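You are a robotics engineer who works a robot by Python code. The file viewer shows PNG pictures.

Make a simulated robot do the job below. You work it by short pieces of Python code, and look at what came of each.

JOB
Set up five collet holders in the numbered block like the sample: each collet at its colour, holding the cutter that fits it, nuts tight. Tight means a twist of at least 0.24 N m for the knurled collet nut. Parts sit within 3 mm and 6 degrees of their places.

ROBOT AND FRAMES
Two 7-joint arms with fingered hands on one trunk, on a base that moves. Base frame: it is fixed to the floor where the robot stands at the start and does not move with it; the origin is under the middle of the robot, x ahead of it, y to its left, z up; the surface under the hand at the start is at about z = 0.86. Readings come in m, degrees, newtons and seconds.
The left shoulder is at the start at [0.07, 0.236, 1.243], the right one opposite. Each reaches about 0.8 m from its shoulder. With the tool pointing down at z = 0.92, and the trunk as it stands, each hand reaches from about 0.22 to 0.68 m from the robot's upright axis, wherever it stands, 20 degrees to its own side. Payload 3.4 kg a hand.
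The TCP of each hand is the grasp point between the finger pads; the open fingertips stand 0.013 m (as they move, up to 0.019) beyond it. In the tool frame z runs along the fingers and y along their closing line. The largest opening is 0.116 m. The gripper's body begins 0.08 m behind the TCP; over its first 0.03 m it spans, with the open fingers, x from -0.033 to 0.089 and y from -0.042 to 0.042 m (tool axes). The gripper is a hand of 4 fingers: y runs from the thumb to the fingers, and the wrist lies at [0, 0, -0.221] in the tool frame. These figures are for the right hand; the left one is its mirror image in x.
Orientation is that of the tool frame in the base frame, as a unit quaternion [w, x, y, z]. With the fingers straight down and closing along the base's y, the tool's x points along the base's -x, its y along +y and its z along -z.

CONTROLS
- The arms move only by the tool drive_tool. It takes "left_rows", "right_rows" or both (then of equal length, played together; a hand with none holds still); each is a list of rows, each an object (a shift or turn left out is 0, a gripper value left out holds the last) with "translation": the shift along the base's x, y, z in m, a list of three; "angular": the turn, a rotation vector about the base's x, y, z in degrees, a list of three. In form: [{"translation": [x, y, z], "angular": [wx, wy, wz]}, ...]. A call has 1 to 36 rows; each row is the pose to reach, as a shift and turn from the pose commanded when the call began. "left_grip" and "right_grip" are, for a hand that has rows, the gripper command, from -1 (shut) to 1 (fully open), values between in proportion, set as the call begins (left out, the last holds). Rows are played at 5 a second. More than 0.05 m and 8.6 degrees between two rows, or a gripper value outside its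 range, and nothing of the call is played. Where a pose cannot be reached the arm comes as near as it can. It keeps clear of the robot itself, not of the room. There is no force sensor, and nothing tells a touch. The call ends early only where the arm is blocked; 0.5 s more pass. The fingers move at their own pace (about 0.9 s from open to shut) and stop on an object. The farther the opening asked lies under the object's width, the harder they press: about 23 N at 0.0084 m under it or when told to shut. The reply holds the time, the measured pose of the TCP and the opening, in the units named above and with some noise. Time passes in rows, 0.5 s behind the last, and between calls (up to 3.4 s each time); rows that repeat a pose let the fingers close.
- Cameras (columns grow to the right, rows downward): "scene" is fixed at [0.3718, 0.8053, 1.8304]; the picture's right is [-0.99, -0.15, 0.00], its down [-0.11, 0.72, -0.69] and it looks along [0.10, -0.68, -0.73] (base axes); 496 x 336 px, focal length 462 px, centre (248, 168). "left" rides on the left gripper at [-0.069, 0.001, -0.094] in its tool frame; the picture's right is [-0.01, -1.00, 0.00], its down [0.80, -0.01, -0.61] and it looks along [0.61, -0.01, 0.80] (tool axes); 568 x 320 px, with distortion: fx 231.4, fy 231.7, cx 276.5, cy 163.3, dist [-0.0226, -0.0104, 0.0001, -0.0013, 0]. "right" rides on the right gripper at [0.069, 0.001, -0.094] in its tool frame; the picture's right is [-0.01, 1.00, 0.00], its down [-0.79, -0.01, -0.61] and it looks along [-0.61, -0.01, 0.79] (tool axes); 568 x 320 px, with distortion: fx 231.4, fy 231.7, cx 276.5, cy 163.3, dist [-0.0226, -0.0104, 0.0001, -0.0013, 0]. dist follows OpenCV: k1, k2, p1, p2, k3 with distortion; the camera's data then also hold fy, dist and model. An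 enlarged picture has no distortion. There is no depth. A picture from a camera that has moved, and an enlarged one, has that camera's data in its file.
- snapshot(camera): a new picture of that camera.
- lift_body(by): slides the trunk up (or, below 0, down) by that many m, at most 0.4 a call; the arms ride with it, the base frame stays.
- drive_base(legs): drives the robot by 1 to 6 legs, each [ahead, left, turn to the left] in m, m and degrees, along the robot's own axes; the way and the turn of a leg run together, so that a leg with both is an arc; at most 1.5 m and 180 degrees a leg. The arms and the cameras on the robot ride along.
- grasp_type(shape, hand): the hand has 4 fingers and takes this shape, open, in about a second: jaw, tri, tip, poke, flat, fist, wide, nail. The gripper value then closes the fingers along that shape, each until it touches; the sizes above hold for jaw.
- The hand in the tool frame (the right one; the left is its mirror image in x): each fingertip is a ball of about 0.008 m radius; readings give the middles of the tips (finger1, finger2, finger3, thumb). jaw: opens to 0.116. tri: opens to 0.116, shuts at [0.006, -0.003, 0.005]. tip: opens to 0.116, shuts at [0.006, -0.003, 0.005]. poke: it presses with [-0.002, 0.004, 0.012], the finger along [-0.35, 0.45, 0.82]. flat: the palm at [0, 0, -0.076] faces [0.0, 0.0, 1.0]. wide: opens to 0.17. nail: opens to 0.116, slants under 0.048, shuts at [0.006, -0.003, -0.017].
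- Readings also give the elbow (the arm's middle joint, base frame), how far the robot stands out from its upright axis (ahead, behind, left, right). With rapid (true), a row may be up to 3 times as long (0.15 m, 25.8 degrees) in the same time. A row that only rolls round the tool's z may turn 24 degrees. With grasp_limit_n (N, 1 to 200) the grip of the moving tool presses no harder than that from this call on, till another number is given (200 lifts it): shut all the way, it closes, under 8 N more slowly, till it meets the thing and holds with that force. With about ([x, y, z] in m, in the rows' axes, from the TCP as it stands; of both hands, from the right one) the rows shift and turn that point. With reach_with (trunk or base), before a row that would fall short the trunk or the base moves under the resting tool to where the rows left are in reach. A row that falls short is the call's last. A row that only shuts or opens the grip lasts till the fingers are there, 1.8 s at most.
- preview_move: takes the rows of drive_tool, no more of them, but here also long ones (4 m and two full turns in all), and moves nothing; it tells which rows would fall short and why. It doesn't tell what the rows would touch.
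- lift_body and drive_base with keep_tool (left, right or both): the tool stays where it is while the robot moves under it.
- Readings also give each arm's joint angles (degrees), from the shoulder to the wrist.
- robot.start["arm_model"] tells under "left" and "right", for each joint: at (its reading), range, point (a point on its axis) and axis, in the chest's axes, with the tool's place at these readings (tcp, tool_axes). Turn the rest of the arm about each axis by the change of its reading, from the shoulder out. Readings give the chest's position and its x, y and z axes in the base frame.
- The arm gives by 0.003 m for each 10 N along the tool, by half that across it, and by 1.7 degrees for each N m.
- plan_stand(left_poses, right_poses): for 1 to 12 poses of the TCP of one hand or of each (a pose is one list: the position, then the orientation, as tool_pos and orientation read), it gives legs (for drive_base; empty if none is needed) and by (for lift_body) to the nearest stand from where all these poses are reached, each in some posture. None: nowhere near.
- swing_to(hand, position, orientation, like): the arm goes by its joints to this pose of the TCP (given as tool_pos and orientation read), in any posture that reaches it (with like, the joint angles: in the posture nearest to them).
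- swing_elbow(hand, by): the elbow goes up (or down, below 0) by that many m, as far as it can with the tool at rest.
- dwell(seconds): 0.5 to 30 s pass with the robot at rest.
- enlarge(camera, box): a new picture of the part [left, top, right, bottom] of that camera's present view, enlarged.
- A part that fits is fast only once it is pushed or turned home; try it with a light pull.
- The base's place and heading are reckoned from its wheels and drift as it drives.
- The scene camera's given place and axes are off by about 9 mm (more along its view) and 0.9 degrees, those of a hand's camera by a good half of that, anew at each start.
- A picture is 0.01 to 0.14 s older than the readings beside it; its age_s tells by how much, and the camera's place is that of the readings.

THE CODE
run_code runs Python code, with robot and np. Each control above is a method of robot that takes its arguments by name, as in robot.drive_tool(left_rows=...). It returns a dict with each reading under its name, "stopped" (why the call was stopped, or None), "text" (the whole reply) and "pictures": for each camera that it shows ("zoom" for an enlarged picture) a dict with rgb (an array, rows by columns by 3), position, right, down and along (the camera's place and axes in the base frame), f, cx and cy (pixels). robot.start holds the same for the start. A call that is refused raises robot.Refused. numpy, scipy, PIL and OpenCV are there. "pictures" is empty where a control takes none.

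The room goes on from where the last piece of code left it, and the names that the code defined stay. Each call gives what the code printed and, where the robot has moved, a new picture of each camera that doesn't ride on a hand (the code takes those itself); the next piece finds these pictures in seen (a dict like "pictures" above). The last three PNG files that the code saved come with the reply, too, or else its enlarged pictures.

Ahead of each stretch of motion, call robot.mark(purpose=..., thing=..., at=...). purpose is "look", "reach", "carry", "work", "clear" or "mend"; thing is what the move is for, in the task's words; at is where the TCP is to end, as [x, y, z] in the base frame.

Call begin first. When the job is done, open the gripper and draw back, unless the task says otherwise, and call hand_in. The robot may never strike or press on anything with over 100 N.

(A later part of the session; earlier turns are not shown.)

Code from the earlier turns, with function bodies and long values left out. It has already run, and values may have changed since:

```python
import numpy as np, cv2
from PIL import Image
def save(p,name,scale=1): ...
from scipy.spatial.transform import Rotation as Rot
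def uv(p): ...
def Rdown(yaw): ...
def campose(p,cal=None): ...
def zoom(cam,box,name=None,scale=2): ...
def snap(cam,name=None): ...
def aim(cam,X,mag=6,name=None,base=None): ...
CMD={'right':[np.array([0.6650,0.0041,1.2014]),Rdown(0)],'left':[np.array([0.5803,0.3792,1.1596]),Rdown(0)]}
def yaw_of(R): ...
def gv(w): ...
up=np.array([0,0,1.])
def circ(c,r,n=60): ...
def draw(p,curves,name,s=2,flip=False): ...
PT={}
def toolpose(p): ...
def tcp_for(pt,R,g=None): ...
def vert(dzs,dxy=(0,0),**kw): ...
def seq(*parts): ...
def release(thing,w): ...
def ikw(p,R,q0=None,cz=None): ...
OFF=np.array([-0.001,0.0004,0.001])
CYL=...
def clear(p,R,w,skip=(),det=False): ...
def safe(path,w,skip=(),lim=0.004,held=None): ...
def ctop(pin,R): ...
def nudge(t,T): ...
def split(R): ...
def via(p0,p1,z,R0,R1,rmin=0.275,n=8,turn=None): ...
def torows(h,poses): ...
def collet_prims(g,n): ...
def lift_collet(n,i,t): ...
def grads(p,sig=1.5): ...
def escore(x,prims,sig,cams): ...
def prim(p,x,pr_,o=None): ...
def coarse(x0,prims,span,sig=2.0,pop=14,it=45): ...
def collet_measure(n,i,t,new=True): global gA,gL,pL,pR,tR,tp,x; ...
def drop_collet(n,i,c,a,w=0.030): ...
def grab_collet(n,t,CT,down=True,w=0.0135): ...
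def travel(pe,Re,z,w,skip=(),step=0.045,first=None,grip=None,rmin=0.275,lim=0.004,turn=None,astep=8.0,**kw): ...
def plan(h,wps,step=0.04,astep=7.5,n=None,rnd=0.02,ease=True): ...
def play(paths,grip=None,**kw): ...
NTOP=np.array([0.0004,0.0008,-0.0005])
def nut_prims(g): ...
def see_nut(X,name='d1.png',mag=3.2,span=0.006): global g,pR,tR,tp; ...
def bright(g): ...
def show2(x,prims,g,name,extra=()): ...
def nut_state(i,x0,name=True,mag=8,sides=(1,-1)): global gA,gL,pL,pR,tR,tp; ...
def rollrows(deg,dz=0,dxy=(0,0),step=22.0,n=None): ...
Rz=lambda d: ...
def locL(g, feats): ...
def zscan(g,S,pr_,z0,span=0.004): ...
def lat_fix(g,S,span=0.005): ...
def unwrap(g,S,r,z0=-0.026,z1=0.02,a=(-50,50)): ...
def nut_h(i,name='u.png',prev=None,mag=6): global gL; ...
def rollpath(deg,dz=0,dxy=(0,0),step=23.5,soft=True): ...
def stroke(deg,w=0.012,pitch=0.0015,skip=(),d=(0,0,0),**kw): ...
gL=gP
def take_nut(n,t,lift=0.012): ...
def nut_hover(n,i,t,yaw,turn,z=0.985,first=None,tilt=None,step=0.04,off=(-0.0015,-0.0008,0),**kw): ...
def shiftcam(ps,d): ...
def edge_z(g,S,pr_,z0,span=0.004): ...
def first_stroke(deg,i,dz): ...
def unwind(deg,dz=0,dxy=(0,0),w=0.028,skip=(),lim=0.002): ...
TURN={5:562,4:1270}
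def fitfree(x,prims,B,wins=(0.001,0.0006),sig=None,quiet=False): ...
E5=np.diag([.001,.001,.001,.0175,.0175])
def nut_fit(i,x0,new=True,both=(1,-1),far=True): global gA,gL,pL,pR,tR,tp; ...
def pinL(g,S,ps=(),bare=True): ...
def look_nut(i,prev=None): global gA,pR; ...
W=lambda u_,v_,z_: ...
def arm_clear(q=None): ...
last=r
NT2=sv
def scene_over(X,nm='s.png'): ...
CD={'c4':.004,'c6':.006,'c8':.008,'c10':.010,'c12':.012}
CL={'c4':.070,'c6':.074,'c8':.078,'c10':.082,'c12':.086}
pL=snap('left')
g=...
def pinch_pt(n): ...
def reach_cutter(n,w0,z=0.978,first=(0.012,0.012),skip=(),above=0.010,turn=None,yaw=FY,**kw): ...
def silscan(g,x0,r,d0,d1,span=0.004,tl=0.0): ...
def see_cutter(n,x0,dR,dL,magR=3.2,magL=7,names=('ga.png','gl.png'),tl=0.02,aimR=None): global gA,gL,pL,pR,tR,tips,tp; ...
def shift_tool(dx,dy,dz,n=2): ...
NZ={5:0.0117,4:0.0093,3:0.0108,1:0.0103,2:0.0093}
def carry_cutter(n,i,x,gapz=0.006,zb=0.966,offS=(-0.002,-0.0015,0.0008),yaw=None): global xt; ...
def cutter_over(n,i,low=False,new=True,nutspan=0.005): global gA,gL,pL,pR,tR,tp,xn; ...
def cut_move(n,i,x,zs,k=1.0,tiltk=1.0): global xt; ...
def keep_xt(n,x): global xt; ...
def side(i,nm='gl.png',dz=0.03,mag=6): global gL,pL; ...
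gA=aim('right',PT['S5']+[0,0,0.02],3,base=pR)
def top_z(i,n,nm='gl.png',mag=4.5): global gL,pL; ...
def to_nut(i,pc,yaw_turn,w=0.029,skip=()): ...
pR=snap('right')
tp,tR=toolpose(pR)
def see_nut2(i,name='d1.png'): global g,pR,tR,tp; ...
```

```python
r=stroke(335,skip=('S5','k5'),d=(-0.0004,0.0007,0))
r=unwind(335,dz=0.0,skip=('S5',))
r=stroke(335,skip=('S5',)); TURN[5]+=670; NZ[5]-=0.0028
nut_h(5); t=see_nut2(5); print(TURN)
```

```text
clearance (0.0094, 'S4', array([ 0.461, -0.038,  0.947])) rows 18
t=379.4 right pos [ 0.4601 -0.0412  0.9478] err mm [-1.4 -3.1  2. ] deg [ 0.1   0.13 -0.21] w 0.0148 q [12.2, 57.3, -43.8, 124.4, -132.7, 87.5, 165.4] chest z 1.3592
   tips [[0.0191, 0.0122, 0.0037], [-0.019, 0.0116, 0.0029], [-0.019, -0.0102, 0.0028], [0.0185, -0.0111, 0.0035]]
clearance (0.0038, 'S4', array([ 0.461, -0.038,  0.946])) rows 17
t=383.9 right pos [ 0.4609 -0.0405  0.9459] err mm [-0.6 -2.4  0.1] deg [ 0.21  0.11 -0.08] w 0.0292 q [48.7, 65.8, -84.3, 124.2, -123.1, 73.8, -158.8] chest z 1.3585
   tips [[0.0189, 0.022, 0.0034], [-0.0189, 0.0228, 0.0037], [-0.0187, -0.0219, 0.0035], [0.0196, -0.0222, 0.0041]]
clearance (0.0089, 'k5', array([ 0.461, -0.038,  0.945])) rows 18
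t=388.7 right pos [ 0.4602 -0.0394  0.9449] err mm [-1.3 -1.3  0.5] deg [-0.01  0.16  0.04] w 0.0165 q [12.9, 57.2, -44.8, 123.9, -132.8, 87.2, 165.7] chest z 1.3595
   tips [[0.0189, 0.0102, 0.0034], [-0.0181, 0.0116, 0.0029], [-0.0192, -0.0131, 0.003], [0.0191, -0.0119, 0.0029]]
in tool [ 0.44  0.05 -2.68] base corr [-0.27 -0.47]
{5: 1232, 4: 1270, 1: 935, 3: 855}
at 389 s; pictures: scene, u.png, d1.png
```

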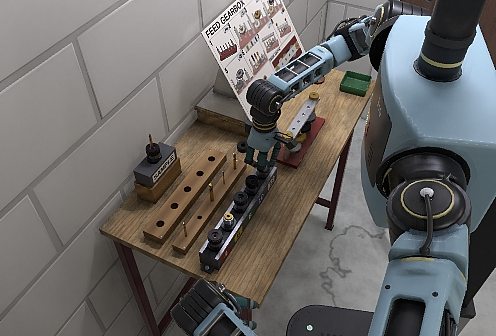

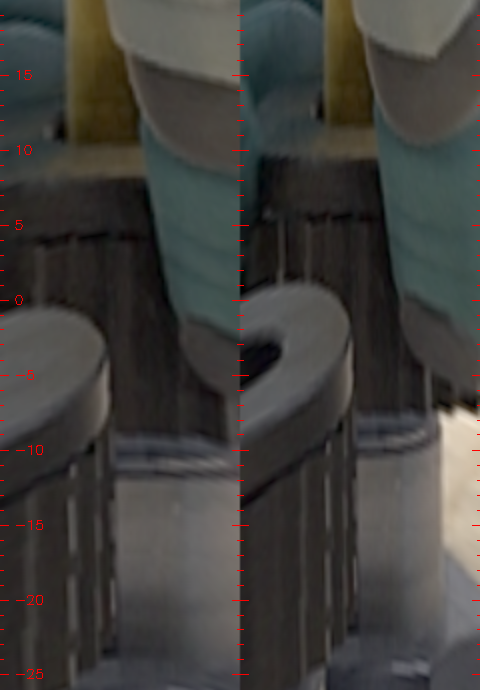

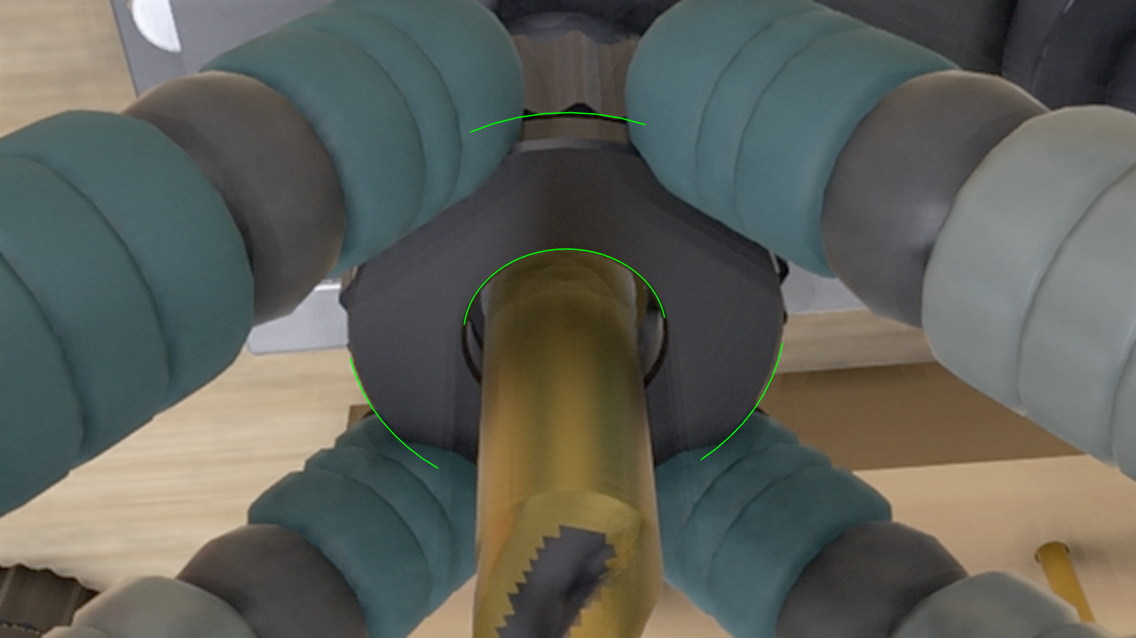

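```python
strips=[]
def knurl(i,label=''):
    pR=snap('right'); tp,tR=toolpose(pR); g=zoom('right',[236,86,331,139]); im=bright(g)['rgb'].copy()
    q=np.array(last['right_orientation']); Rm=Rot.from_quat(q[[1,2,3,0]]).as_matrix(); e=Rot.from_matrix(Rm@CMD['right'][1].T).as_rotvec(degrees=True)
    cv2.putText(im,'%s err %.2f'%(label,e[2]),(8,20),0,0.6,(255,255,0),2); strips.append(im[:230])
    v=strips[-6:]; v=v+[v[0]*0]*(len(v)%2); Image.fromarray(np.concatenate([np.concatenate(v[k:k+2],1) for k in range(0,len(v),2)],0)).save('k.png'); return e[2]
def turn(deg,i,step=23.5,w=None):
    path=rollpath(-deg,-0.0015*deg/360,step=step,soft=deg>50); robot.mark(purpose='work',thing='collet nut',at=path[-1][0].tolist())
    r=play({'right':path},None if w is None else {'right':gv(w)}); TURN[i]+=deg; return r
r=unwind(335,dz=0.0003,dxy=(-0.0001,-0.0002),skip=('S5',))
r=stroke(110,w=0.008,skip=('S5',)); TURN[5]+=110; knurl(5,str(TURN[5]))
r=turn(45,5); knurl(5,str(TURN[5]))
```

```text
clearance (0.0035, 'S4', array([ 0.461, -0.038,  0.944])) rows 17
t=393.4 right pos [ 0.4602 -0.0408  0.9474] err mm [-1.2 -2.5  2.7] deg [-0.04  0.1   0.02] w 0.0282 q [49.4, 65.8, -85.1, 124.0, -122.9, 73.7, -158.8] chest z 1.3572
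   tips [[0.0194, 0.022, 0.005], [-0.0187, 0.0221, 0.0036], [-0.0195, -0.0227, 0.0053], [0.0176, -0.0237, 0.0054]]
clearance (0.0085, 'S4', array([ 0.461, -0.038,  0.944])) rows 8
t=396.2 right pos [ 0.4609 -0.0406  0.9459] err mm [-0.5 -2.3  1.7] deg [-0.22 -0.17 -0.22] w 0.0134 q [38.0, 64.8, -72.6, 123.7, -124.5, 77.2, -51.7] chest z 1.3577
   tips [[0.0197, 0.012, 0.0034], [-0.019, 0.0098, 0.0023], [-0.0198, -0.0107, 0.0026], [0.02, -0.0103, 0.0015]]
t=397.3 right pos [ 0.4607 -0.0401  0.9458] err mm [-0.7 -1.8  1.7] deg [-0.03  0.2   0.15] w 0.0126 q [33.1, 64.3, -67.1, 123.7, -125.1, 78.4, -8.4] chest z 1.3577
   tips [[0.0197, 0.012, 0.0034], [-0.019, 0.0098, 0.0023], [-0.0198, -0.0107, 0.0026], [0.02, -0.0103, 0.0015]]
at 397 s; pictures: scene, k.png
```

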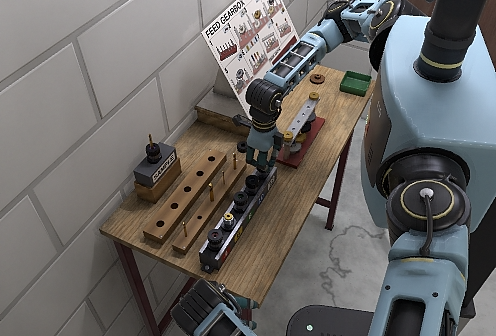

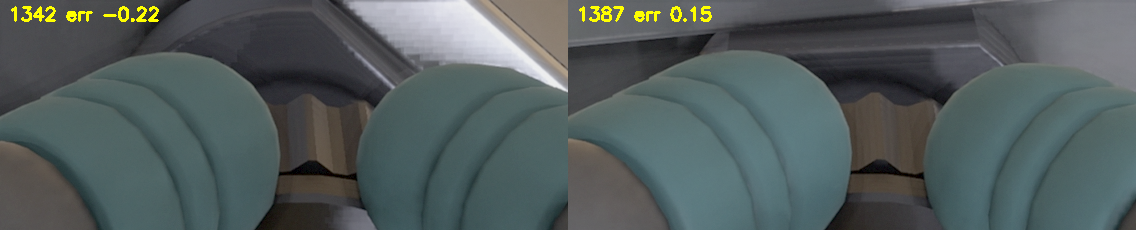

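```python
r=turn(40,5); e=knurl(5,str(TURN[5]))
if e<0.6: r=turn(40,5); e=knurl(5,str(TURN[5]))
```

```text
t=398.3 right pos [ 0.4599 -0.0397  0.9456] err mm [-1.5 -1.4  1.7] deg [ 0.09  0.05 -0.06] w 0.0127 q [28.4, 63.7, -62.0, 124.0, -126.3, 79.4, 30.7] chest z 1.3578
   tips [[0.0197, 0.012, 0.0034], [-0.019, 0.0098, 0.0023], [-0.0188, -0.0109, 0.0032], [0.0202, -0.0101, 0.0028]]
t=399.4 right pos [ 0.4603 -0.0398  0.9455] err mm [-1.1 -1.5  1.8] deg [-0.16  0.04 -0.03] w 0.0126 q [25.2, 62.8, -58.8, 124.1, -128.0, 80.7, 70.2] chest z 1.359
   tips [[0.0197, 0.012, 0.0034], [-0.019, 0.0098, 0.0023], [-0.0192, -0.0099, 0.0027], [0.0199, -0.01, 0.0023]]
at 399 s; pictures: scene, k.png
```

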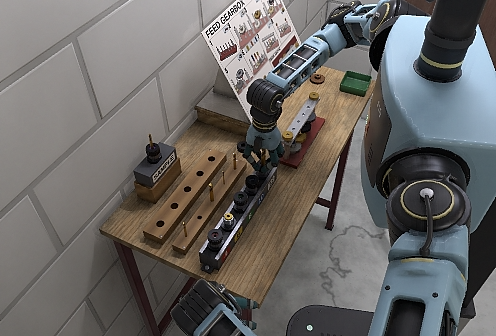

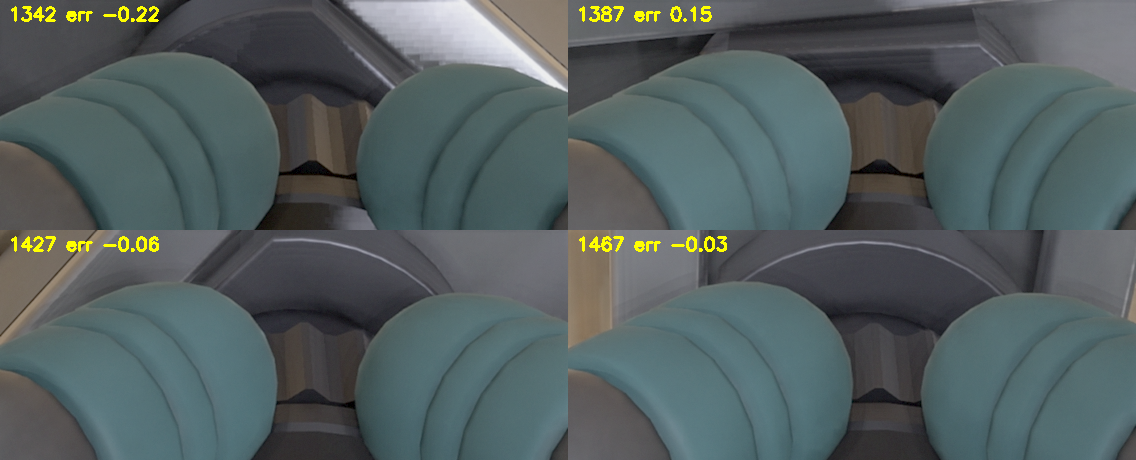

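```python
r=turn(50,5); e=knurl(5,str(TURN[5]))
if e<0.6: r=turn(40,5); e=knurl(5,str(TURN[5]))
gP=gL; nut_h(5,prev=gP)
```

```text
t=400.6 right pos [ 0.4609 -0.0399  0.9459] err mm [-0.5 -1.6  2.4] deg [-0.2   0.32  0.4 ] w 0.0128 q [18.9, 60.3, -51.7, 124.0, -130.1, 83.8, 117.6] chest z 1.358
   tips [[0.019, 0.0113, 0.0034], [-0.019, 0.0098, 0.0023], [-0.0189, -0.0091, 0.0031], [0.0197, -0.0112, 0.0023]]
t=401.7 right pos [ 0.461  -0.0403  0.9463] err mm [-0.4 -2.   2.9] deg [-0.08  0.07  1.64] w 0.0109 q [14.7, 58.4, -46.8, 124.2, -132.0, 86.2, 154.8] chest z 1.3578
   tips [[0.0184, 0.0098, 0.0029], [-0.019, 0.0098, 0.0023], [-0.0189, -0.0091, 0.0031], [0.0194, -0.0103, 0.0026]]
at 402 s; pictures: scene, k.png, u.png
```

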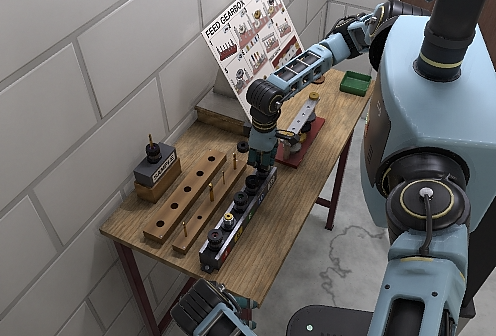

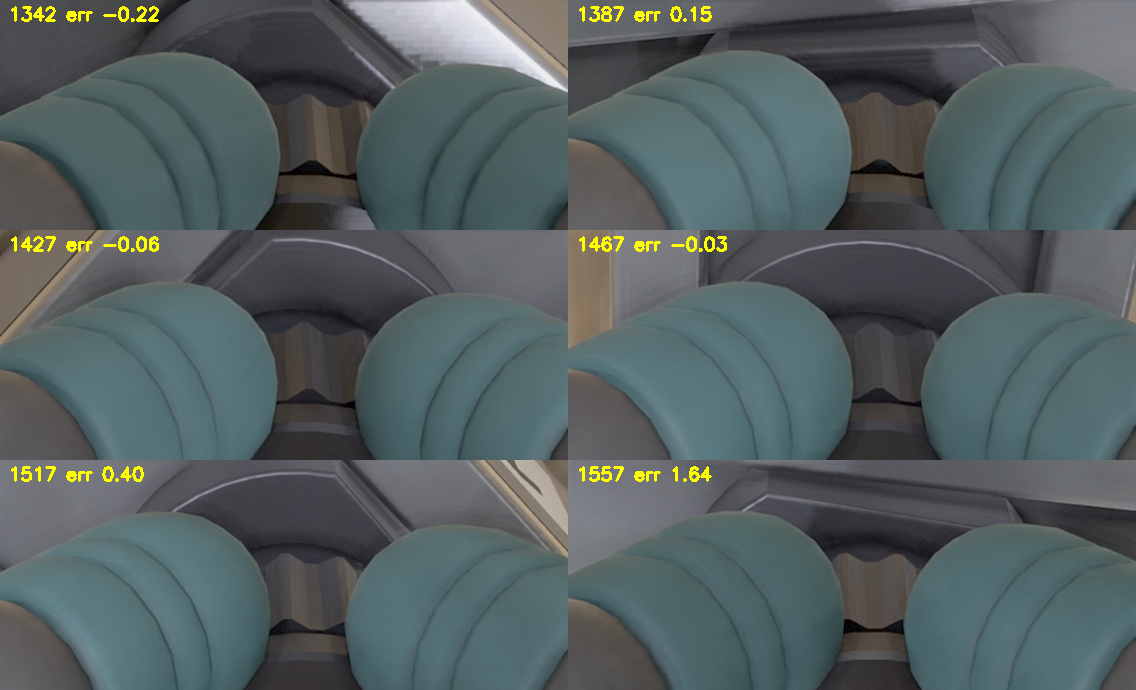

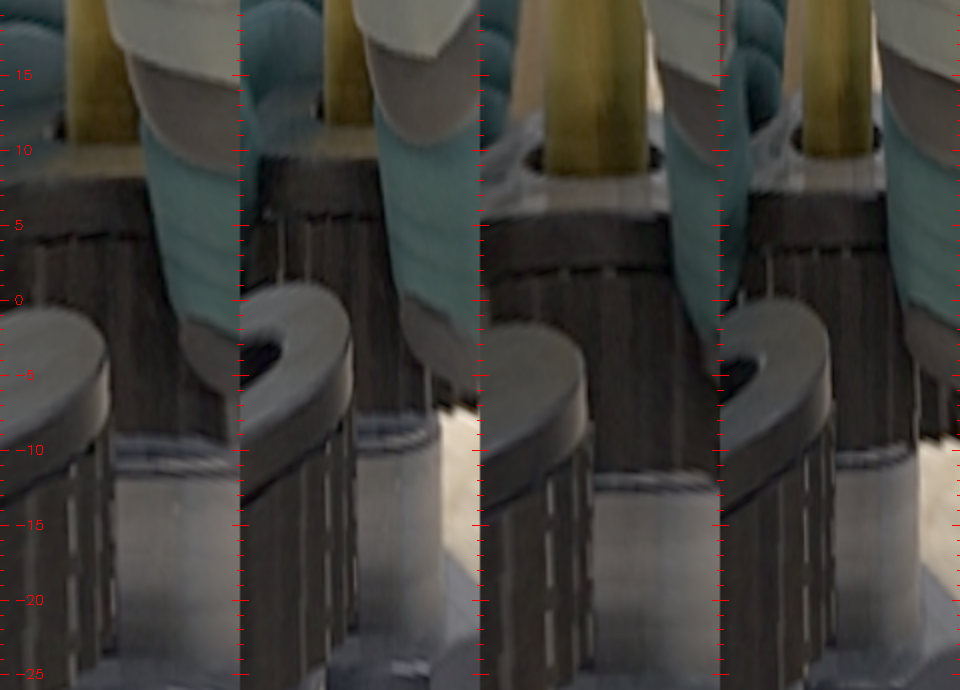

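```python
NZ[5]=0.008; CYL['S5']=(CYL['S5'][0],CYL['S5'][1],0.018,0.9458)
for yaw in range(140,340,15): print(yaw,clear(PT['nC']-[0,0,0.002],Rdown(yaw),0.032,('table','nC'),True),ikw(PT['nC'],Rdown(yaw),[40,50,-97,90,-110,50,0])[0][6])
print(yaw_of(CMD['right'][1]))
CYL['k3']=(*uv(PT['S3'])[:2],0.004,PT['S3'][2]+0.054)
for w in (0.008,0.027):
    print(w,[(y,clear(PT['S4']+[0,0,0.007],Rdown(y),w,('table','S4'),True)[0]) for y in range(0,180,10)])
CYL.pop('k3')
```

```text
140 [('poster', -15.9), ('stand', -14.6), ('crack', 13.8)] -17.3
155 [('stand', -14.1), ('poster', -14.1), ('crack', 15.5)] -32.3
170 [('stand', -8.9), ('poster', -8.9), ('hrack', 17.5)] -47.3
185 [('stand', -15.9), ('poster', -15.9), ('crack', 15.1)] -62.3
200 [('stand', -13.7), ('poster', -13.7), ('crack', 14.3)] -77.3
215 [('stand', -8.1), ('poster', -8.1), ('crack', 17.3)] -92.3
230 [('stand', 0.4), ('poster', 0.4), ('crack', 22.7)] -107.3
245 [('poster', 6.7), ('stand', 11.3), ('crack', 30.1)] -122.3
260 [('poster', -2.0), ('stand', 22.5), ('hrack', 28.9)] -137.3
275 [('poster', -4.5), ('stand', 15.1), ('hrack', 21.8)] -152.3
290 [('poster', 1.2), ('stand', 7.6), ('hrack', 17.4)] -167.3
305 [('poster', -5.9), ('stand', -3.7), ('crack', 17.1)] -182.3
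320 [('poster', -15.9), ('stand', -14.6), ('crack', 13.8)] 162.7
335 [('stand', -14.1), ('poster', -14.1), ('crack', 15.5)] 147.7
-13.690171897498523
0.008 [(0, ('k5', 0.8)), (10, ('k5', 0.5)), (20, ('k5', 4.7)), (30, ('S3', 9.9)), (40, ('S3', 11.8)), (50, ('S3', 14.5)), (60, ('S3', 17.6)), (70, ('F4', 18.4)), (80, ('S3', 18.3)), (90, ('S3', 15.4)), (100, ('S3', 12.4)), (110, ('S3', 10.4)), (120, ('k5', 6.4)), (130, ('k5', 1.3)), (140, ('k5', 0.2)), (150, ('k5', 3.8)), (160, ('k5', 10.2)), (170, ('k5', 5.4))]
0.027 [(0, ('k5', -3.7)), (10, ('k5', -2.6)), (20, ('k5', 3.6)), (30, ('S3', 6.0)), (40, ('S3', 9.8)), (50, ('S3', 14.4)), (60, ('S3', 18.6)), (70, ('F4', 19.7)), (80, ('F4', 19.7)), (90, ('S3', 15.6)), (100, ('S3', 11.0)), (110, ('S3', 6.9)), (120, ('S3', 4.3)), (130, ('k5', -1.2)), (140, ('k5', -4.1)), (150, ('k5', -0.4)), (160, ('k5', 6.9)), (170, ('k5', 1.4))]
at 402 s; pictures: none, as the robot has not moved
```

```python
for yaw in range(234,256,3): print(yaw,[clear(PT['nC']+[0,0,dz],Rdown(yaw),0.030,('table','nC'),True)[0] for dz in (-0.001,0.02,0.05,0.09,0.13)])
g=aim('scene',PT['nC']+[0,0,0.06],3.5)
draw(g,[np.array([W(.5555,-.04,.9295),W(.7071,-.04,1.1856)]),np.array([W(.5555,-.04,.9295),W(.5555,-.2,.9295)]),np.array([W(.558,-.04,.863),W(.558,-.04,.93),W(.76,-.04,.93)]),circ(PT['nC'],.017)],'s.png')
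pL=snap('left'); g=aim('left',PT['nC']+[0,0,0.06],4,base=pL)
draw(g,[np.array([W(.5555,-.04,.9295),W(.7071,-.04,1.1856)]),np.array([W(.5555,-.04,.9295),W(.5555,-.2,.9295)]),np.array([W(.558,-.04,.863),W(.558,-.04,.93),W(.76,-.04,.93)]),circ(PT['nC'],.017)],'gl.png',flip=True)
pR=snap('right','r.png')
```

```text
234 [('stand', 3.2), ('poster', 3.2), ('poster', 3.2), ('poster', 3.4), ('poster', 15.6)]
237 [('stand', 5.3), ('poster', 5.3), ('poster', 5.3), ('poster', 5.3), ('poster', 15.7)]
240 [('poster', 7.0), ('poster', 7.4), ('poster', 7.5), ('poster', 7.5), ('poster', 16.1)]
243 [('poster', 8.3), ('poster', 8.6), ('poster', 9.8), ('poster', 9.8), ('poster', 16.9)]
246 [('poster', 6.6), ('poster', 9.8), ('poster', 12.1), ('poster', 12.1), ('poster', 18.0)]
249 [('poster', 4.7), ('poster', 11.3), ('poster', 14.5), ('poster', 14.5), ('poster', 19.4)]
252 [('poster', 2.9), ('poster', 12.8), ('poster', 17.0), ('poster', 17.0), ('poster', 21.1)]
255 [('poster', 1.2), ('poster', 11.4), ('poster', 18.0), ('poster', 19.5), ('poster', 22.9)]
at 402 s; pictures: s.png, gl.png, r.png
```

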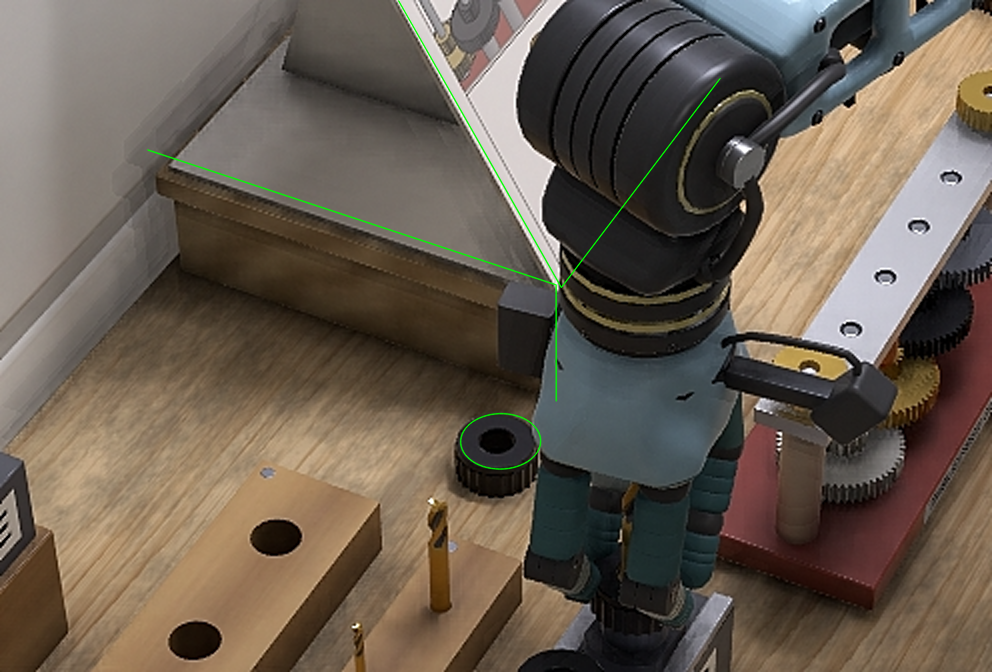

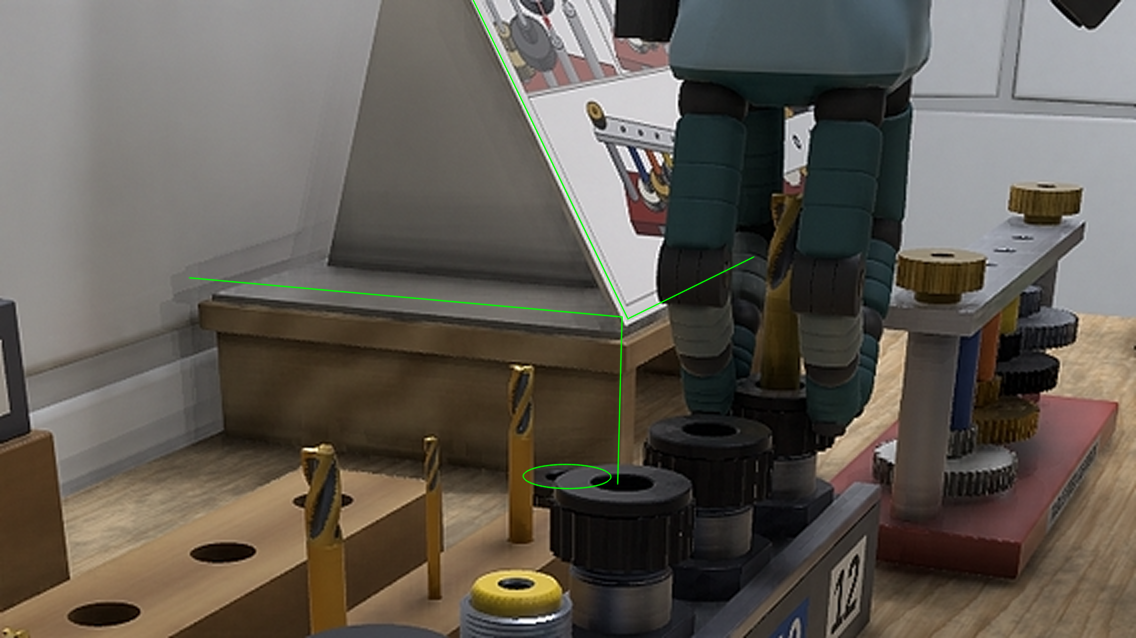

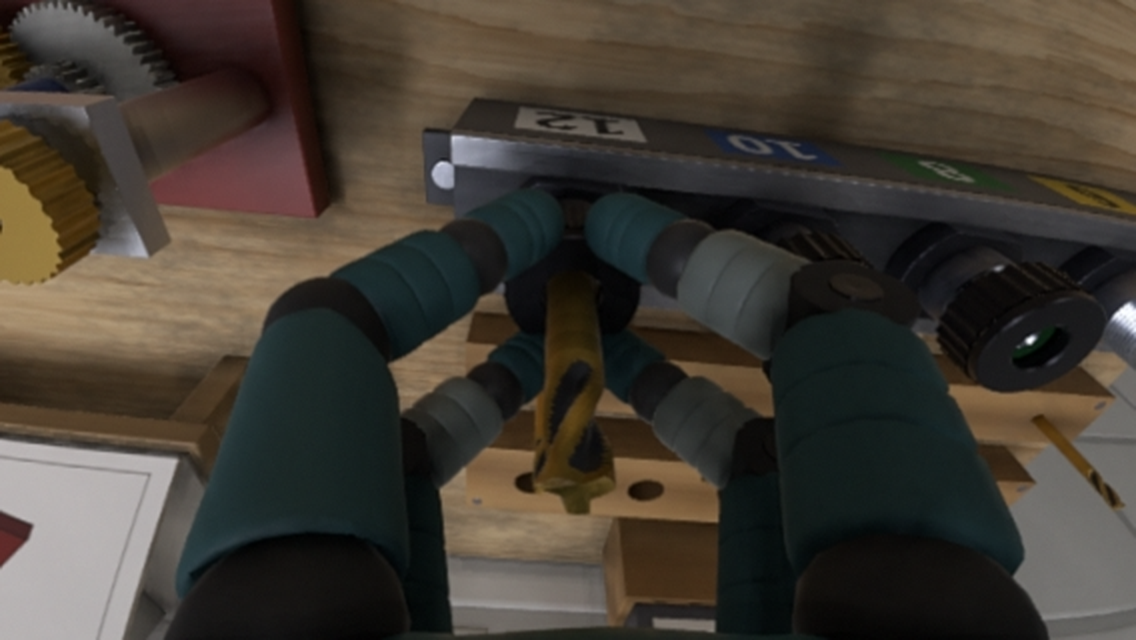

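```python
PT['nC']=PT['nC']+[0.0015,0,0]; CYL['nC']=(*uv(PT['nC'])[:2],0.018,0.878)
release('collet nut',0.030)
OFF[:]=[-0.0012,-0.002,0.001]
p0,R0=CMD['right']; Rp=Rdown(245); pe=tcp_for(PT['nC']+[0,0,0.022],Rp,NTOP)
up1=rollpath(165,dz=0.078,step=22)
sv=[c.copy() for c in CMD['right']]; CMD['right']=list(up1[-1]); p1,R1=CMD['right']
rest=seq((via(p1,pe,1.015,R1,Rp,turn=94)+[(pe+[0,0,0.06],Rp)],dict(step=0.035,rnd=0.025,astep=8.4,ease=False)),([(pe,Rp)],dict(step=0.025))); CMD['right']=sv
path=up1+rest; safe(path,0.030,('table','S5','nC'),0.003); print([clear(p+OFF,R,0.03,('table','S5','nC'),True)[0] for p,R in path])
robot.mark(purpose='reach',thing='collet nut',at=(pe-[0,0,0.022]).tolist())
try: r=play({'right':path})
except robot.Refused as e: print(e)
```

```text
t=403.1 right pos [ 0.4607 -0.0406  0.9441] err mm [-0.7 -2.3  0.7] deg [-0.06  0.18 -0.09] w 0.0307 q [14.4, 58.1, -46.6, 123.9, -132.1, 86.2, 156.3] chest z 1.3578
   tips [[0.0189, 0.0229, 0.0035], [-0.0192, 0.0238, 0.0043], [-0.0191, -0.0237, 0.0035], [0.0188, -0.0233, 0.005]]
clearance (0.0034, 'k5', array([ 0.474, -0.062,  1.015])) rows 26
[('S4', 8.5), ('S4', 10.0), ('k5', 15.2), ('k5', 15.3), ('k5', 15.4), ('k5', 15.4), ('k5', 15.5), ('k5', 18.6), ('k5', 21.3), ('k5', 8.9), ('k5', 3.4), ('k5', 4.6), ('k5', 15.2), ('k5', 28.2), ('k5', 41.7), ('k5', 55.8), ('poster', 61.6), ('poster', 47.8), ('poster', 35.0), ('poster', 23.7), ('poster', 13.7), ('poster', 11.5), ('poster', 11.5), ('poster', 11.5), ('poster', 10.5), ('poster', 9.6)]
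row 1 steps farther than a row can; nothing moved
at 403 s; pictures: scene
```

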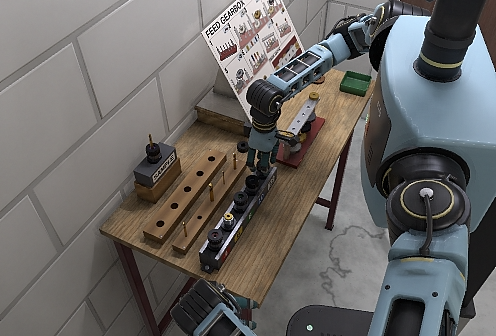

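```python
p0,R0=CMD['right']; y0=yaw_of(R0); p1=p0+[0,0,0.088]; R1=Rz(140)@R0
path=seq(([(p0+[0,0,0.012],Rz(8)@R0)],dict(step=0.006,ease=False)),([(p1,R1)]+via(p1,pe,1.03,R1,Rp,turn=119)[:-1]+[(pe+[0,0,0.075],Rp)],dict(step=0.04,rnd=0.012,astep=8.5,ease=False)),([(pe+[0,0,0.04],Rp),(pe+[0,0,0.012],Rp),(pe,Rp)],dict(n=3,step=0.04,ease=False)))
path[-3:]=[(pe+[0,0,d],Rp) for d in (0.04,0.012,0)]
safe(path,0.030,('table','S5','nC'),0.004); print([clear(p+OFF,R,0.03,('table','S5','nC'),True)[0] for p,R in path][14:])
r=play({'right':path}); arm_clear(); t=see_nut(PT['nC']); g=aim('left',PT['nC']+[0,0,0.08],3); draw(g,[],'gl.png',flip=True)
```

```text
clearance (0.0096, 'poster', array([ 0.536, -0.17 ,  0.898])) rows 36
[('k5', 17.3), ('k5', 19.4), ('k5', 22.2), ('k5', 25.4), ('k5', 26.0), ('k5', 22.2), ('k5', 19.3), ('k5', 18.7), ('k5', 20.3), ('k5', 25.2), ('k5', 33.0), ('k5', 42.9), ('k5', 53.8), ('k5', 65.1), ('poster', 68.8), ('poster', 56.5), ('poster', 44.9), ('poster', 24.5), ('poster', 11.5), ('poster', 11.5), ('poster', 11.1), ('poster', 9.6)]
t=411.8 right pos [ 0.5321 -0.1707  0.9004] err mm [-3.5 -0.4  2. ] deg [ 0.04  0.16 -0.16] w 0.0302 q [31.9, 66.0, -61.4, 96.3, -115.0, 67.3, -125.3] chest z 1.3578
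   tips [[0.0189, 0.0229, 0.0035], [-0.0192, 0.0238, 0.0043], [-0.0188, -0.0234, 0.0038], [0.0188, -0.0233, 0.005]]
elbow [ 0.279 -0.284  1.251] forearm axis to poster 0.107
top [ 0.5348 -0.1717  0.878 ] tilt deg [ 0. -0.] res mm [(0.04, 28), (0.04, 28), (-0.02, 22), (-0.03, 20)]
in tool [ 0.07  3.26 21.08] seen-cmd [-0.0036 -0.0001  0.0007]
at 412 s; pictures: scene, d1.png, gl.png
```

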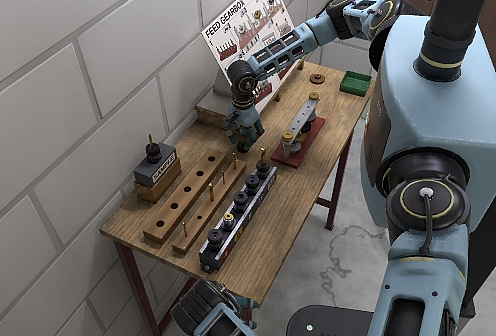

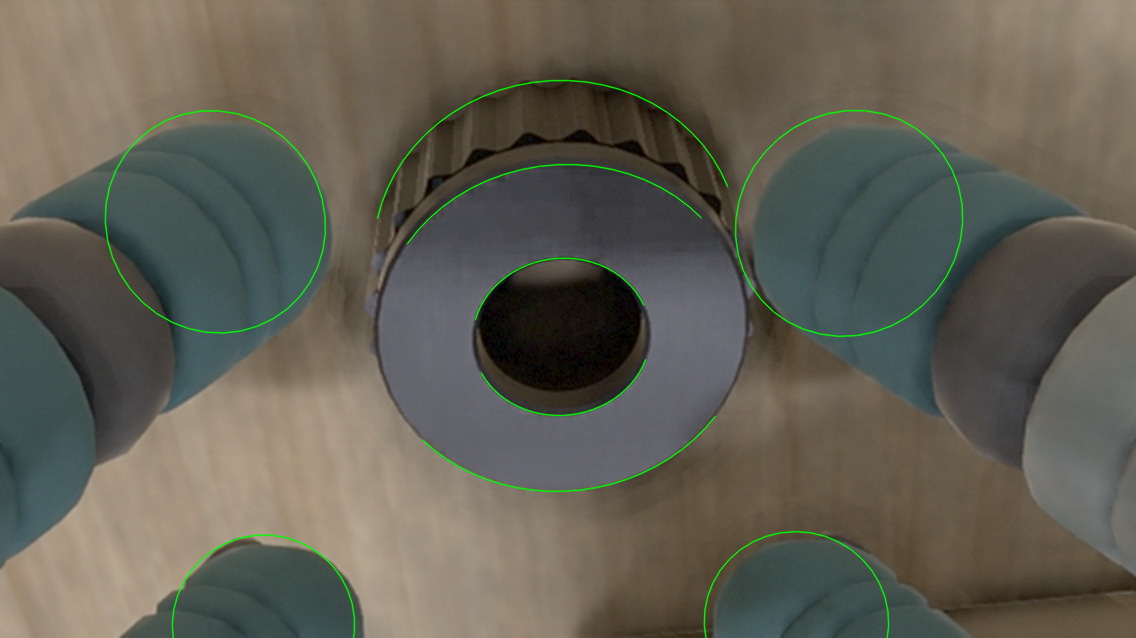

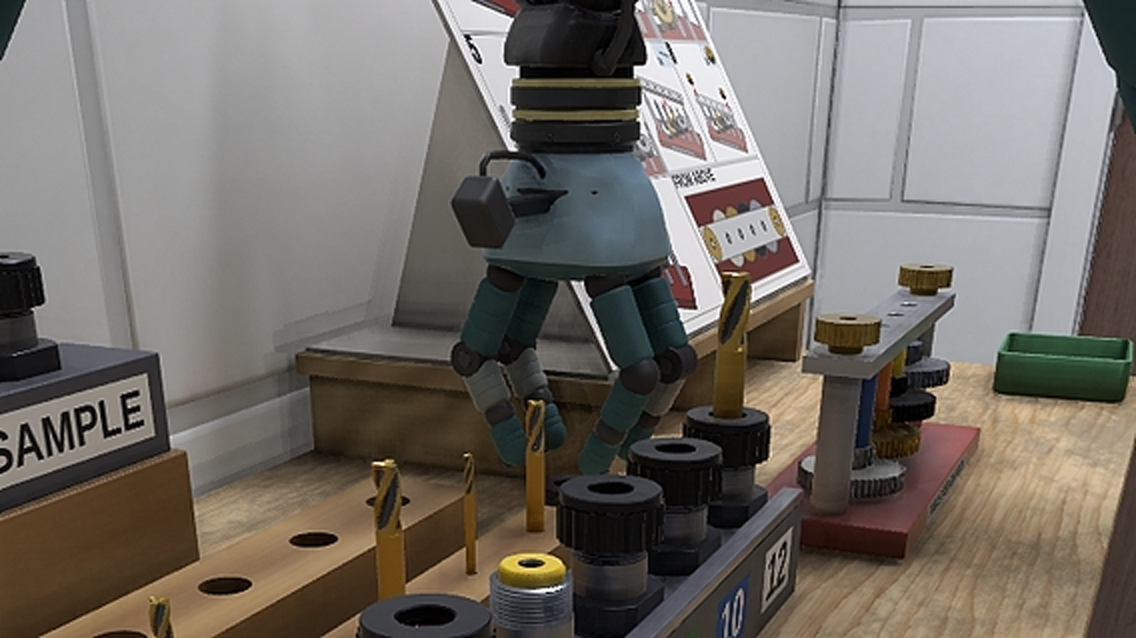

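```python
print(clear(tp+tR@(t-NT2),tR,0.03,('table','nC'),True)); t=take_nut('nC',t)
```

```text
[('poster', 7.1), ('stand', 11.8), ('crack', 29.7)]
t=412.7 right pos [ 0.5373 -0.1733  0.8783] err mm [-0.2 -1.7  2.2] deg [ 0.07  0.32 -0.16] w 0.0302 q [31.2, 63.2, -62.3, 91.4, -115.9, 65.0, -127.2] chest z 1.3578
   tips [[0.0189, 0.0229, 0.0035], [-0.0192, 0.0238, 0.0043], [-0.0188, -0.0234, 0.0038], [0.0188, -0.0233, 0.005]]
t=414.2 right pos [ 0.5373 -0.1734  0.878 ] err mm [-0.2 -1.8  1.9] deg [ 0.04  0.16 -0.16] w 0.0152 q [31.2, 63.2, -62.3, 91.5, -116.0, 65.0, -127.1] chest z 1.3578
   tips [[0.0187, 0.0144, 0.0042], [-0.0186, 0.0129, 0.0038], [-0.0188, -0.0143, 0.004], [0.0191, -0.0136, 0.0033]]
t=415.2 right pos [ 0.5366 -0.1745  0.89  ] err mm [-0.9 -2.9  1.9] deg [ 0.04  0.16 -0.16] w 0.0162 q [31.8, 64.6, -61.7, 93.4, -115.2, 66.2, -126.8] chest z 1.3578
   tips [[0.0183, 0.0143, 0.0028], [-0.0185, 0.012, 0.0036], [-0.0186, -0.0119, 0.0033], [0.0198, -0.0127, 0.004]]
top [ 0.5381 -0.1757  0.8914] tilt deg [-0.  0.] res mm [(0.01, 28), (0.05, 28), (-0.09, 17), (0.07, 19)]
in tool [ 0.29  0.66 -1.78] seen-cmd [-0.0002 -0.004   0.0015]
at 415 s; pictures: scene, d1.png
```

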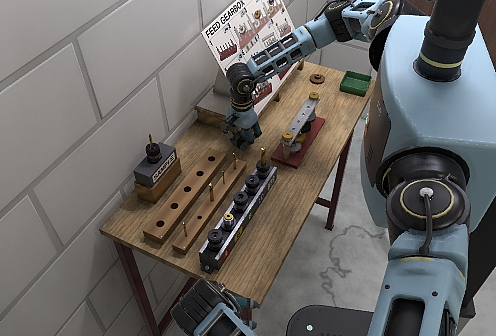

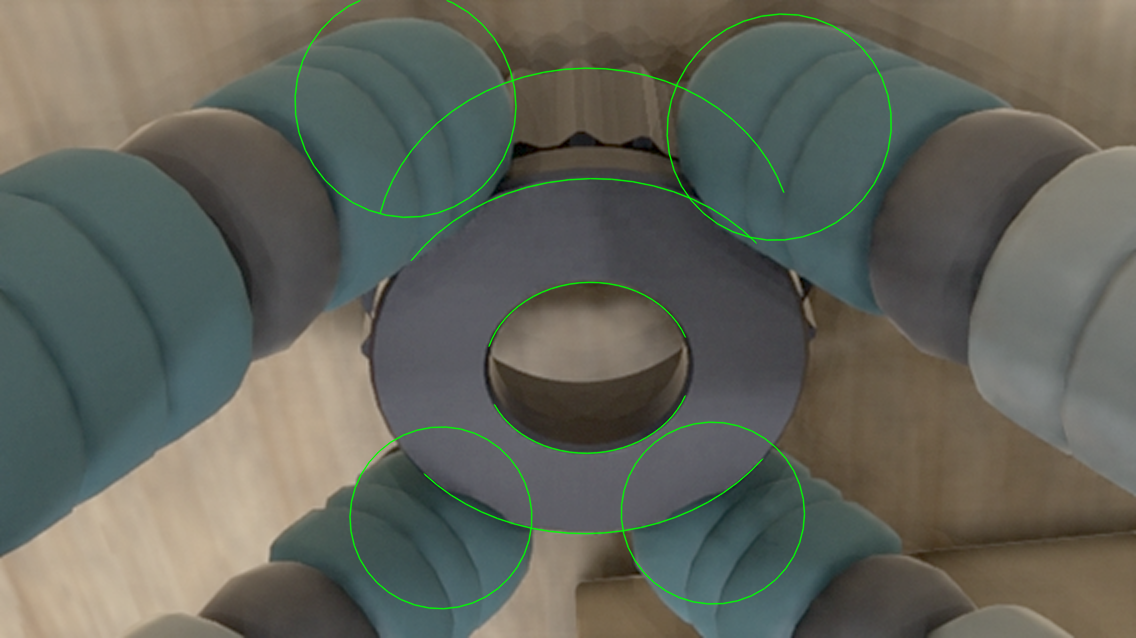

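```python
nut_hover('nC',2,t,318,73,z=1.002,first=(0.02,0.02),astep=8.4,step=0.035,off=(-0.0015,-0.001,0.0005))
print(last["right joints allow a turn about the tool's z of"])
x=nut_fit(2,np.r_[PT['S2']+[0,0,0.026],0,0],far=False)
```

```text
clearance (0.009699999999999999, 'poster', array([ 0.538, -0.172,  0.893])) rows 18
t=420.3 right pos [0.5204 0.14   0.9615] err mm [-2.4 -2.4  0. ] deg [ 0.   0.  -0.2] w 0.0152 q [50.8, 26.7, -78.5, 102.1, -125.3, 89.7, -156.0] chest z 1.3593
   tips [[0.0184, 0.0133, 0.0034], [-0.0187, 0.0097, 0.0029], [-0.0189, -0.0113, 0.0018], [0.0195, -0.014, 0.0038]]
[350.0, -20.0]
k [ 0.2 -0.2] res [(0.04, 18), (0.1, 19), (0.02, 23)]
left shift [-2.63 -0.29 -0.2 ]
k [-1.03 -0.15] res [(0.0, 13)]
z left 0.024399999999999755
k [-0.04  0.14  0.16 -1.   -0.2 ] res [(-0.08, 18), (0.26, 7), (-0.16, 8), (0.2, 20), (0.02, 12), (-0.09, 7), (-0.06, 22), (-0.01, 19), (0.05, 20)]
bottom-rim [-2.11 -1.02  8.08] top-rim [-2.57 -1.2  25.07] tilt [-1.6 -0.6] in tool [ 1.02 -0.12 -1.15] seen-cmd [-4.04 -2.26  0.2 ]
at 420 s; pictures: scene, gl.png, ga.png
```

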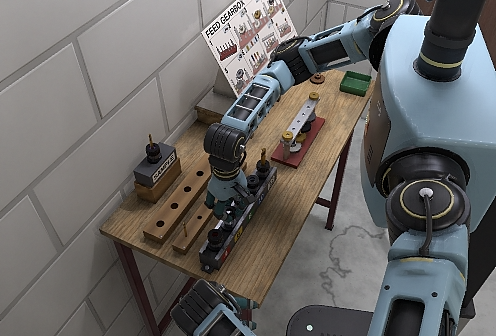

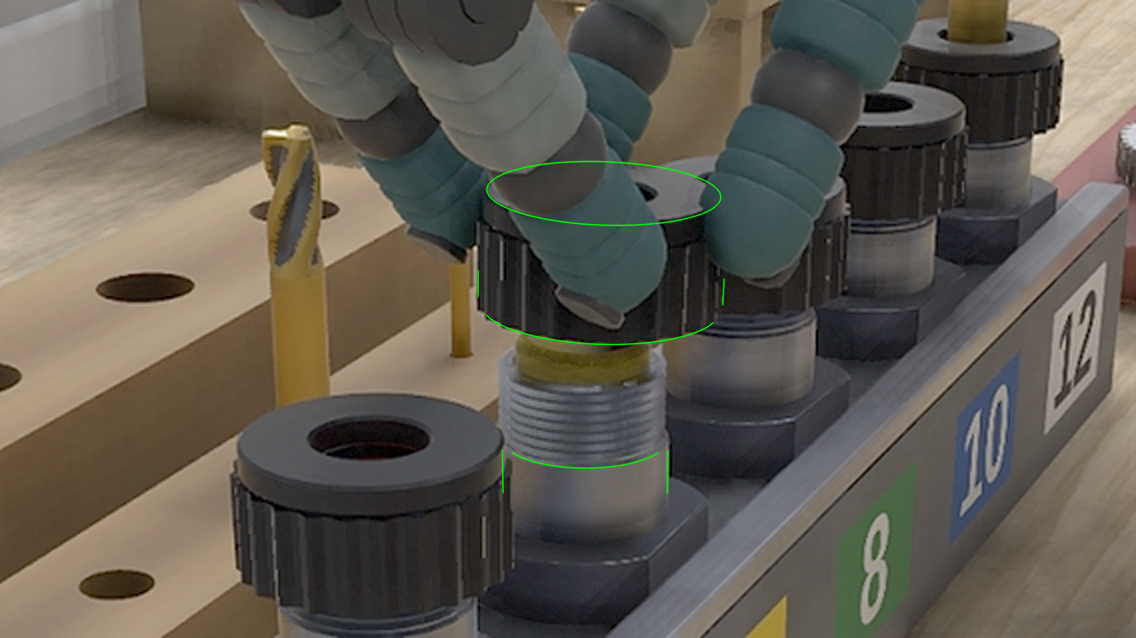

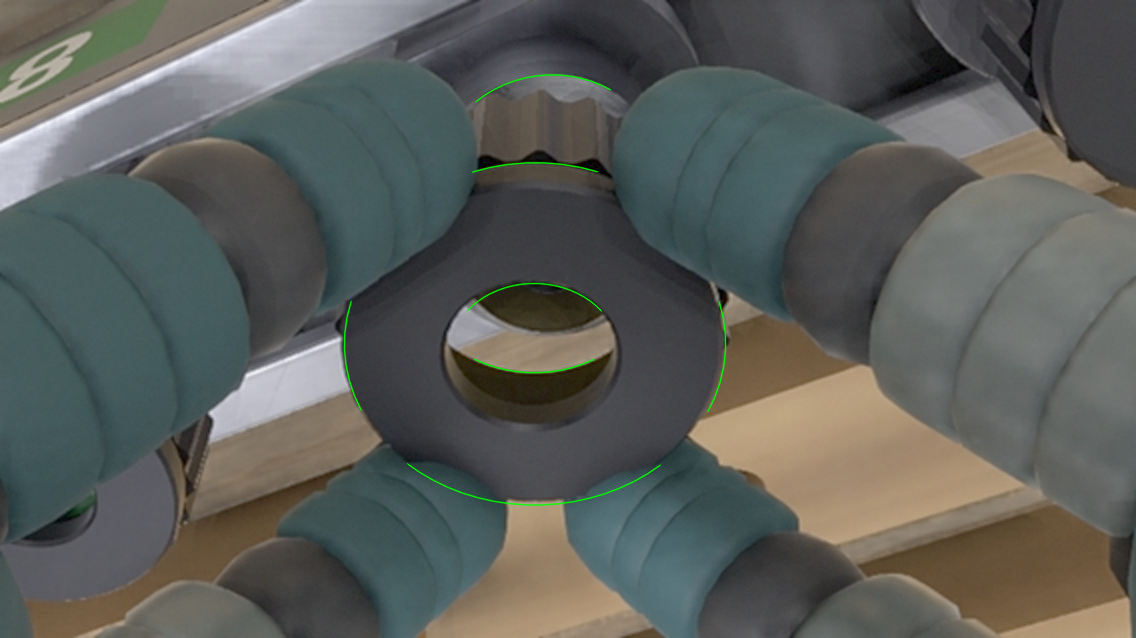

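```python
p0,R0=CMD['right']; d=np.array([0.0019,0.0009,0])
r=play({'right':[(p0+d*0.8+[0,0,-0.0015],R0),(p0+d+[0,0,-0.004],R0),(p0+d+[0,0,-0.0058],R0)]})
x=nut_fit(2,x+np.r_[d+[0,0,-0.0058],0,0],far=False)
```

```text
t=421.6 right pos [0.524  0.1403 0.9575] err mm [-0.7 -3.   1.8] deg [ 0.   0.  -0.2] w 0.0152 q [50.7, 26.2, -78.8, 100.7, -125.6, 88.9, -156.6] chest z 1.3593
   tips [[0.0184, 0.0133, 0.0034], [-0.0187, 0.0097, 0.0029], [-0.0185, -0.0104, 0.0032], [0.0195, -0.014, 0.0038]]
k [ 0.1 -0.2] res [(0.03, 20), (0.16, 19), (-0.02, 23)]
left shift [-2.63 -0.29 -0.2 ]
k [-0.84 -0.12] res [(0.01, 12)]
z left 0.01986931220210786
k [-0.01  0.16 -0.08 -0.96 -0.26] res [(-0.02, 18), (0.27, 7), (-0.1, 8), (0.14, 17), (-0.02, 12), (0.01, 7), (-0.11, 25), (-0.18, 20), (0.01, 20)]
bottom-rim [ 0.99 -0.6   2.23] top-rim [ 0.53 -0.74 19.22] tilt [-1.5 -0.5] in tool [ 0.69 -0.11 -0.64] seen-cmd [-2.91 -2.46  0.67]
at 422 s; pictures: scene, gl.png, ga.png
```

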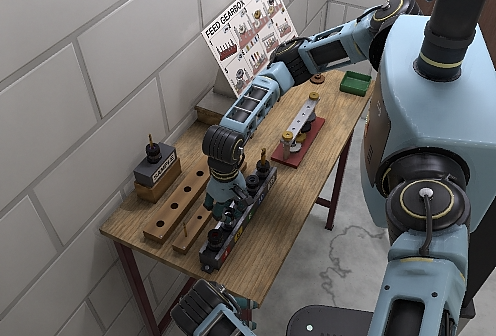

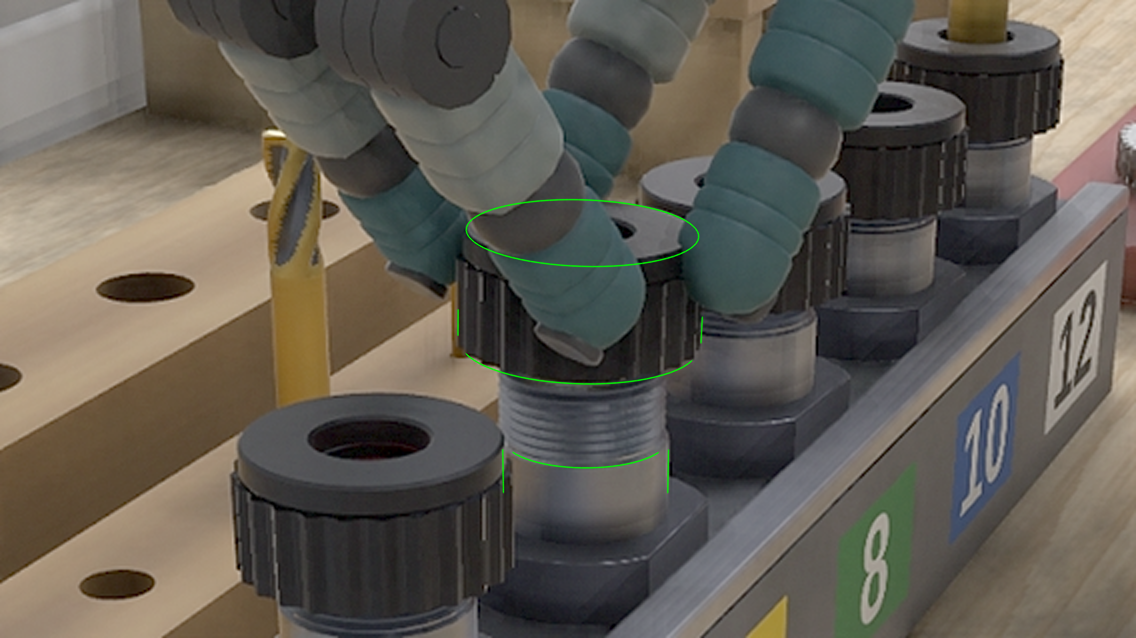

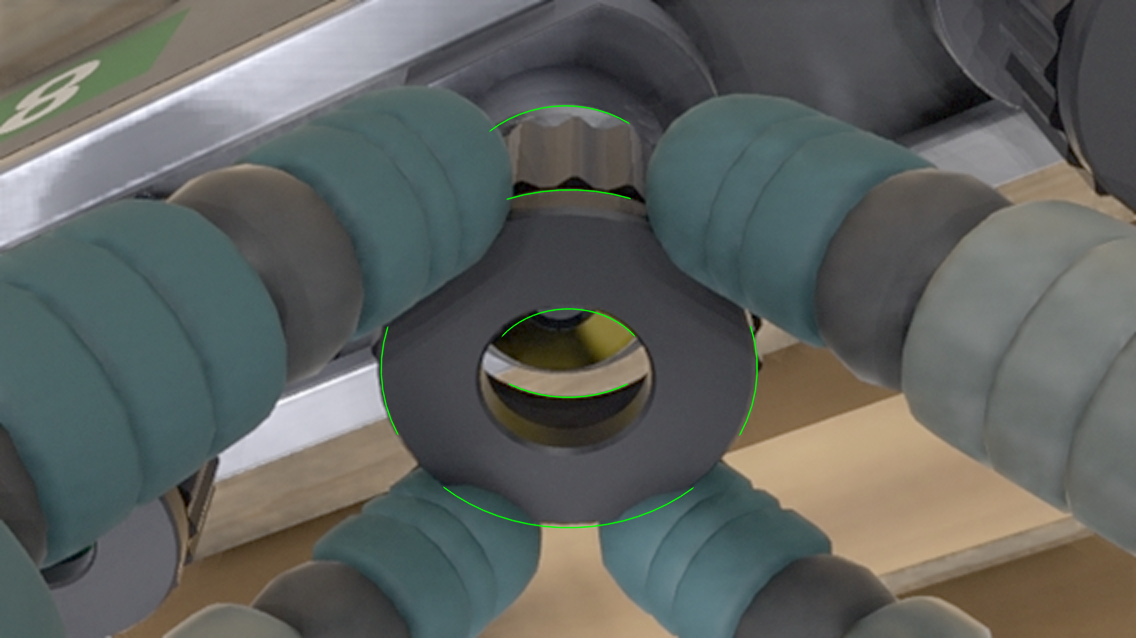

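```python
p0,R0=CMD['right']; d=np.array([-0.0005,0.0003,0])
r=play({'right':[(p0+d+[0,0,-0.002],R0),(p0+d+[0,0,-0.0045],Rz(2)@R0),(p0+d+[0,0,-0.0066],Rz(8)@R0)]}); look_nut(2)
```

```text
t=422.8 right pos [0.5222 0.1421 0.9516] err mm [-2.  -1.5  2.5] deg [-0.15  0.29 -0.3 ] w 0.0152 q [51.6, 26.2, -80.5, 99.8, -124.8, 87.4, -164.4] chest z 1.3595
   tips [[0.0184, 0.0133, 0.0034], [-0.0187, 0.0097, 0.0029], [-0.0185, -0.0104, 0.0032], [0.0192, -0.013, 0.0028]]
at 423 s; pictures: scene, u.png, ga.png, gl.png
```

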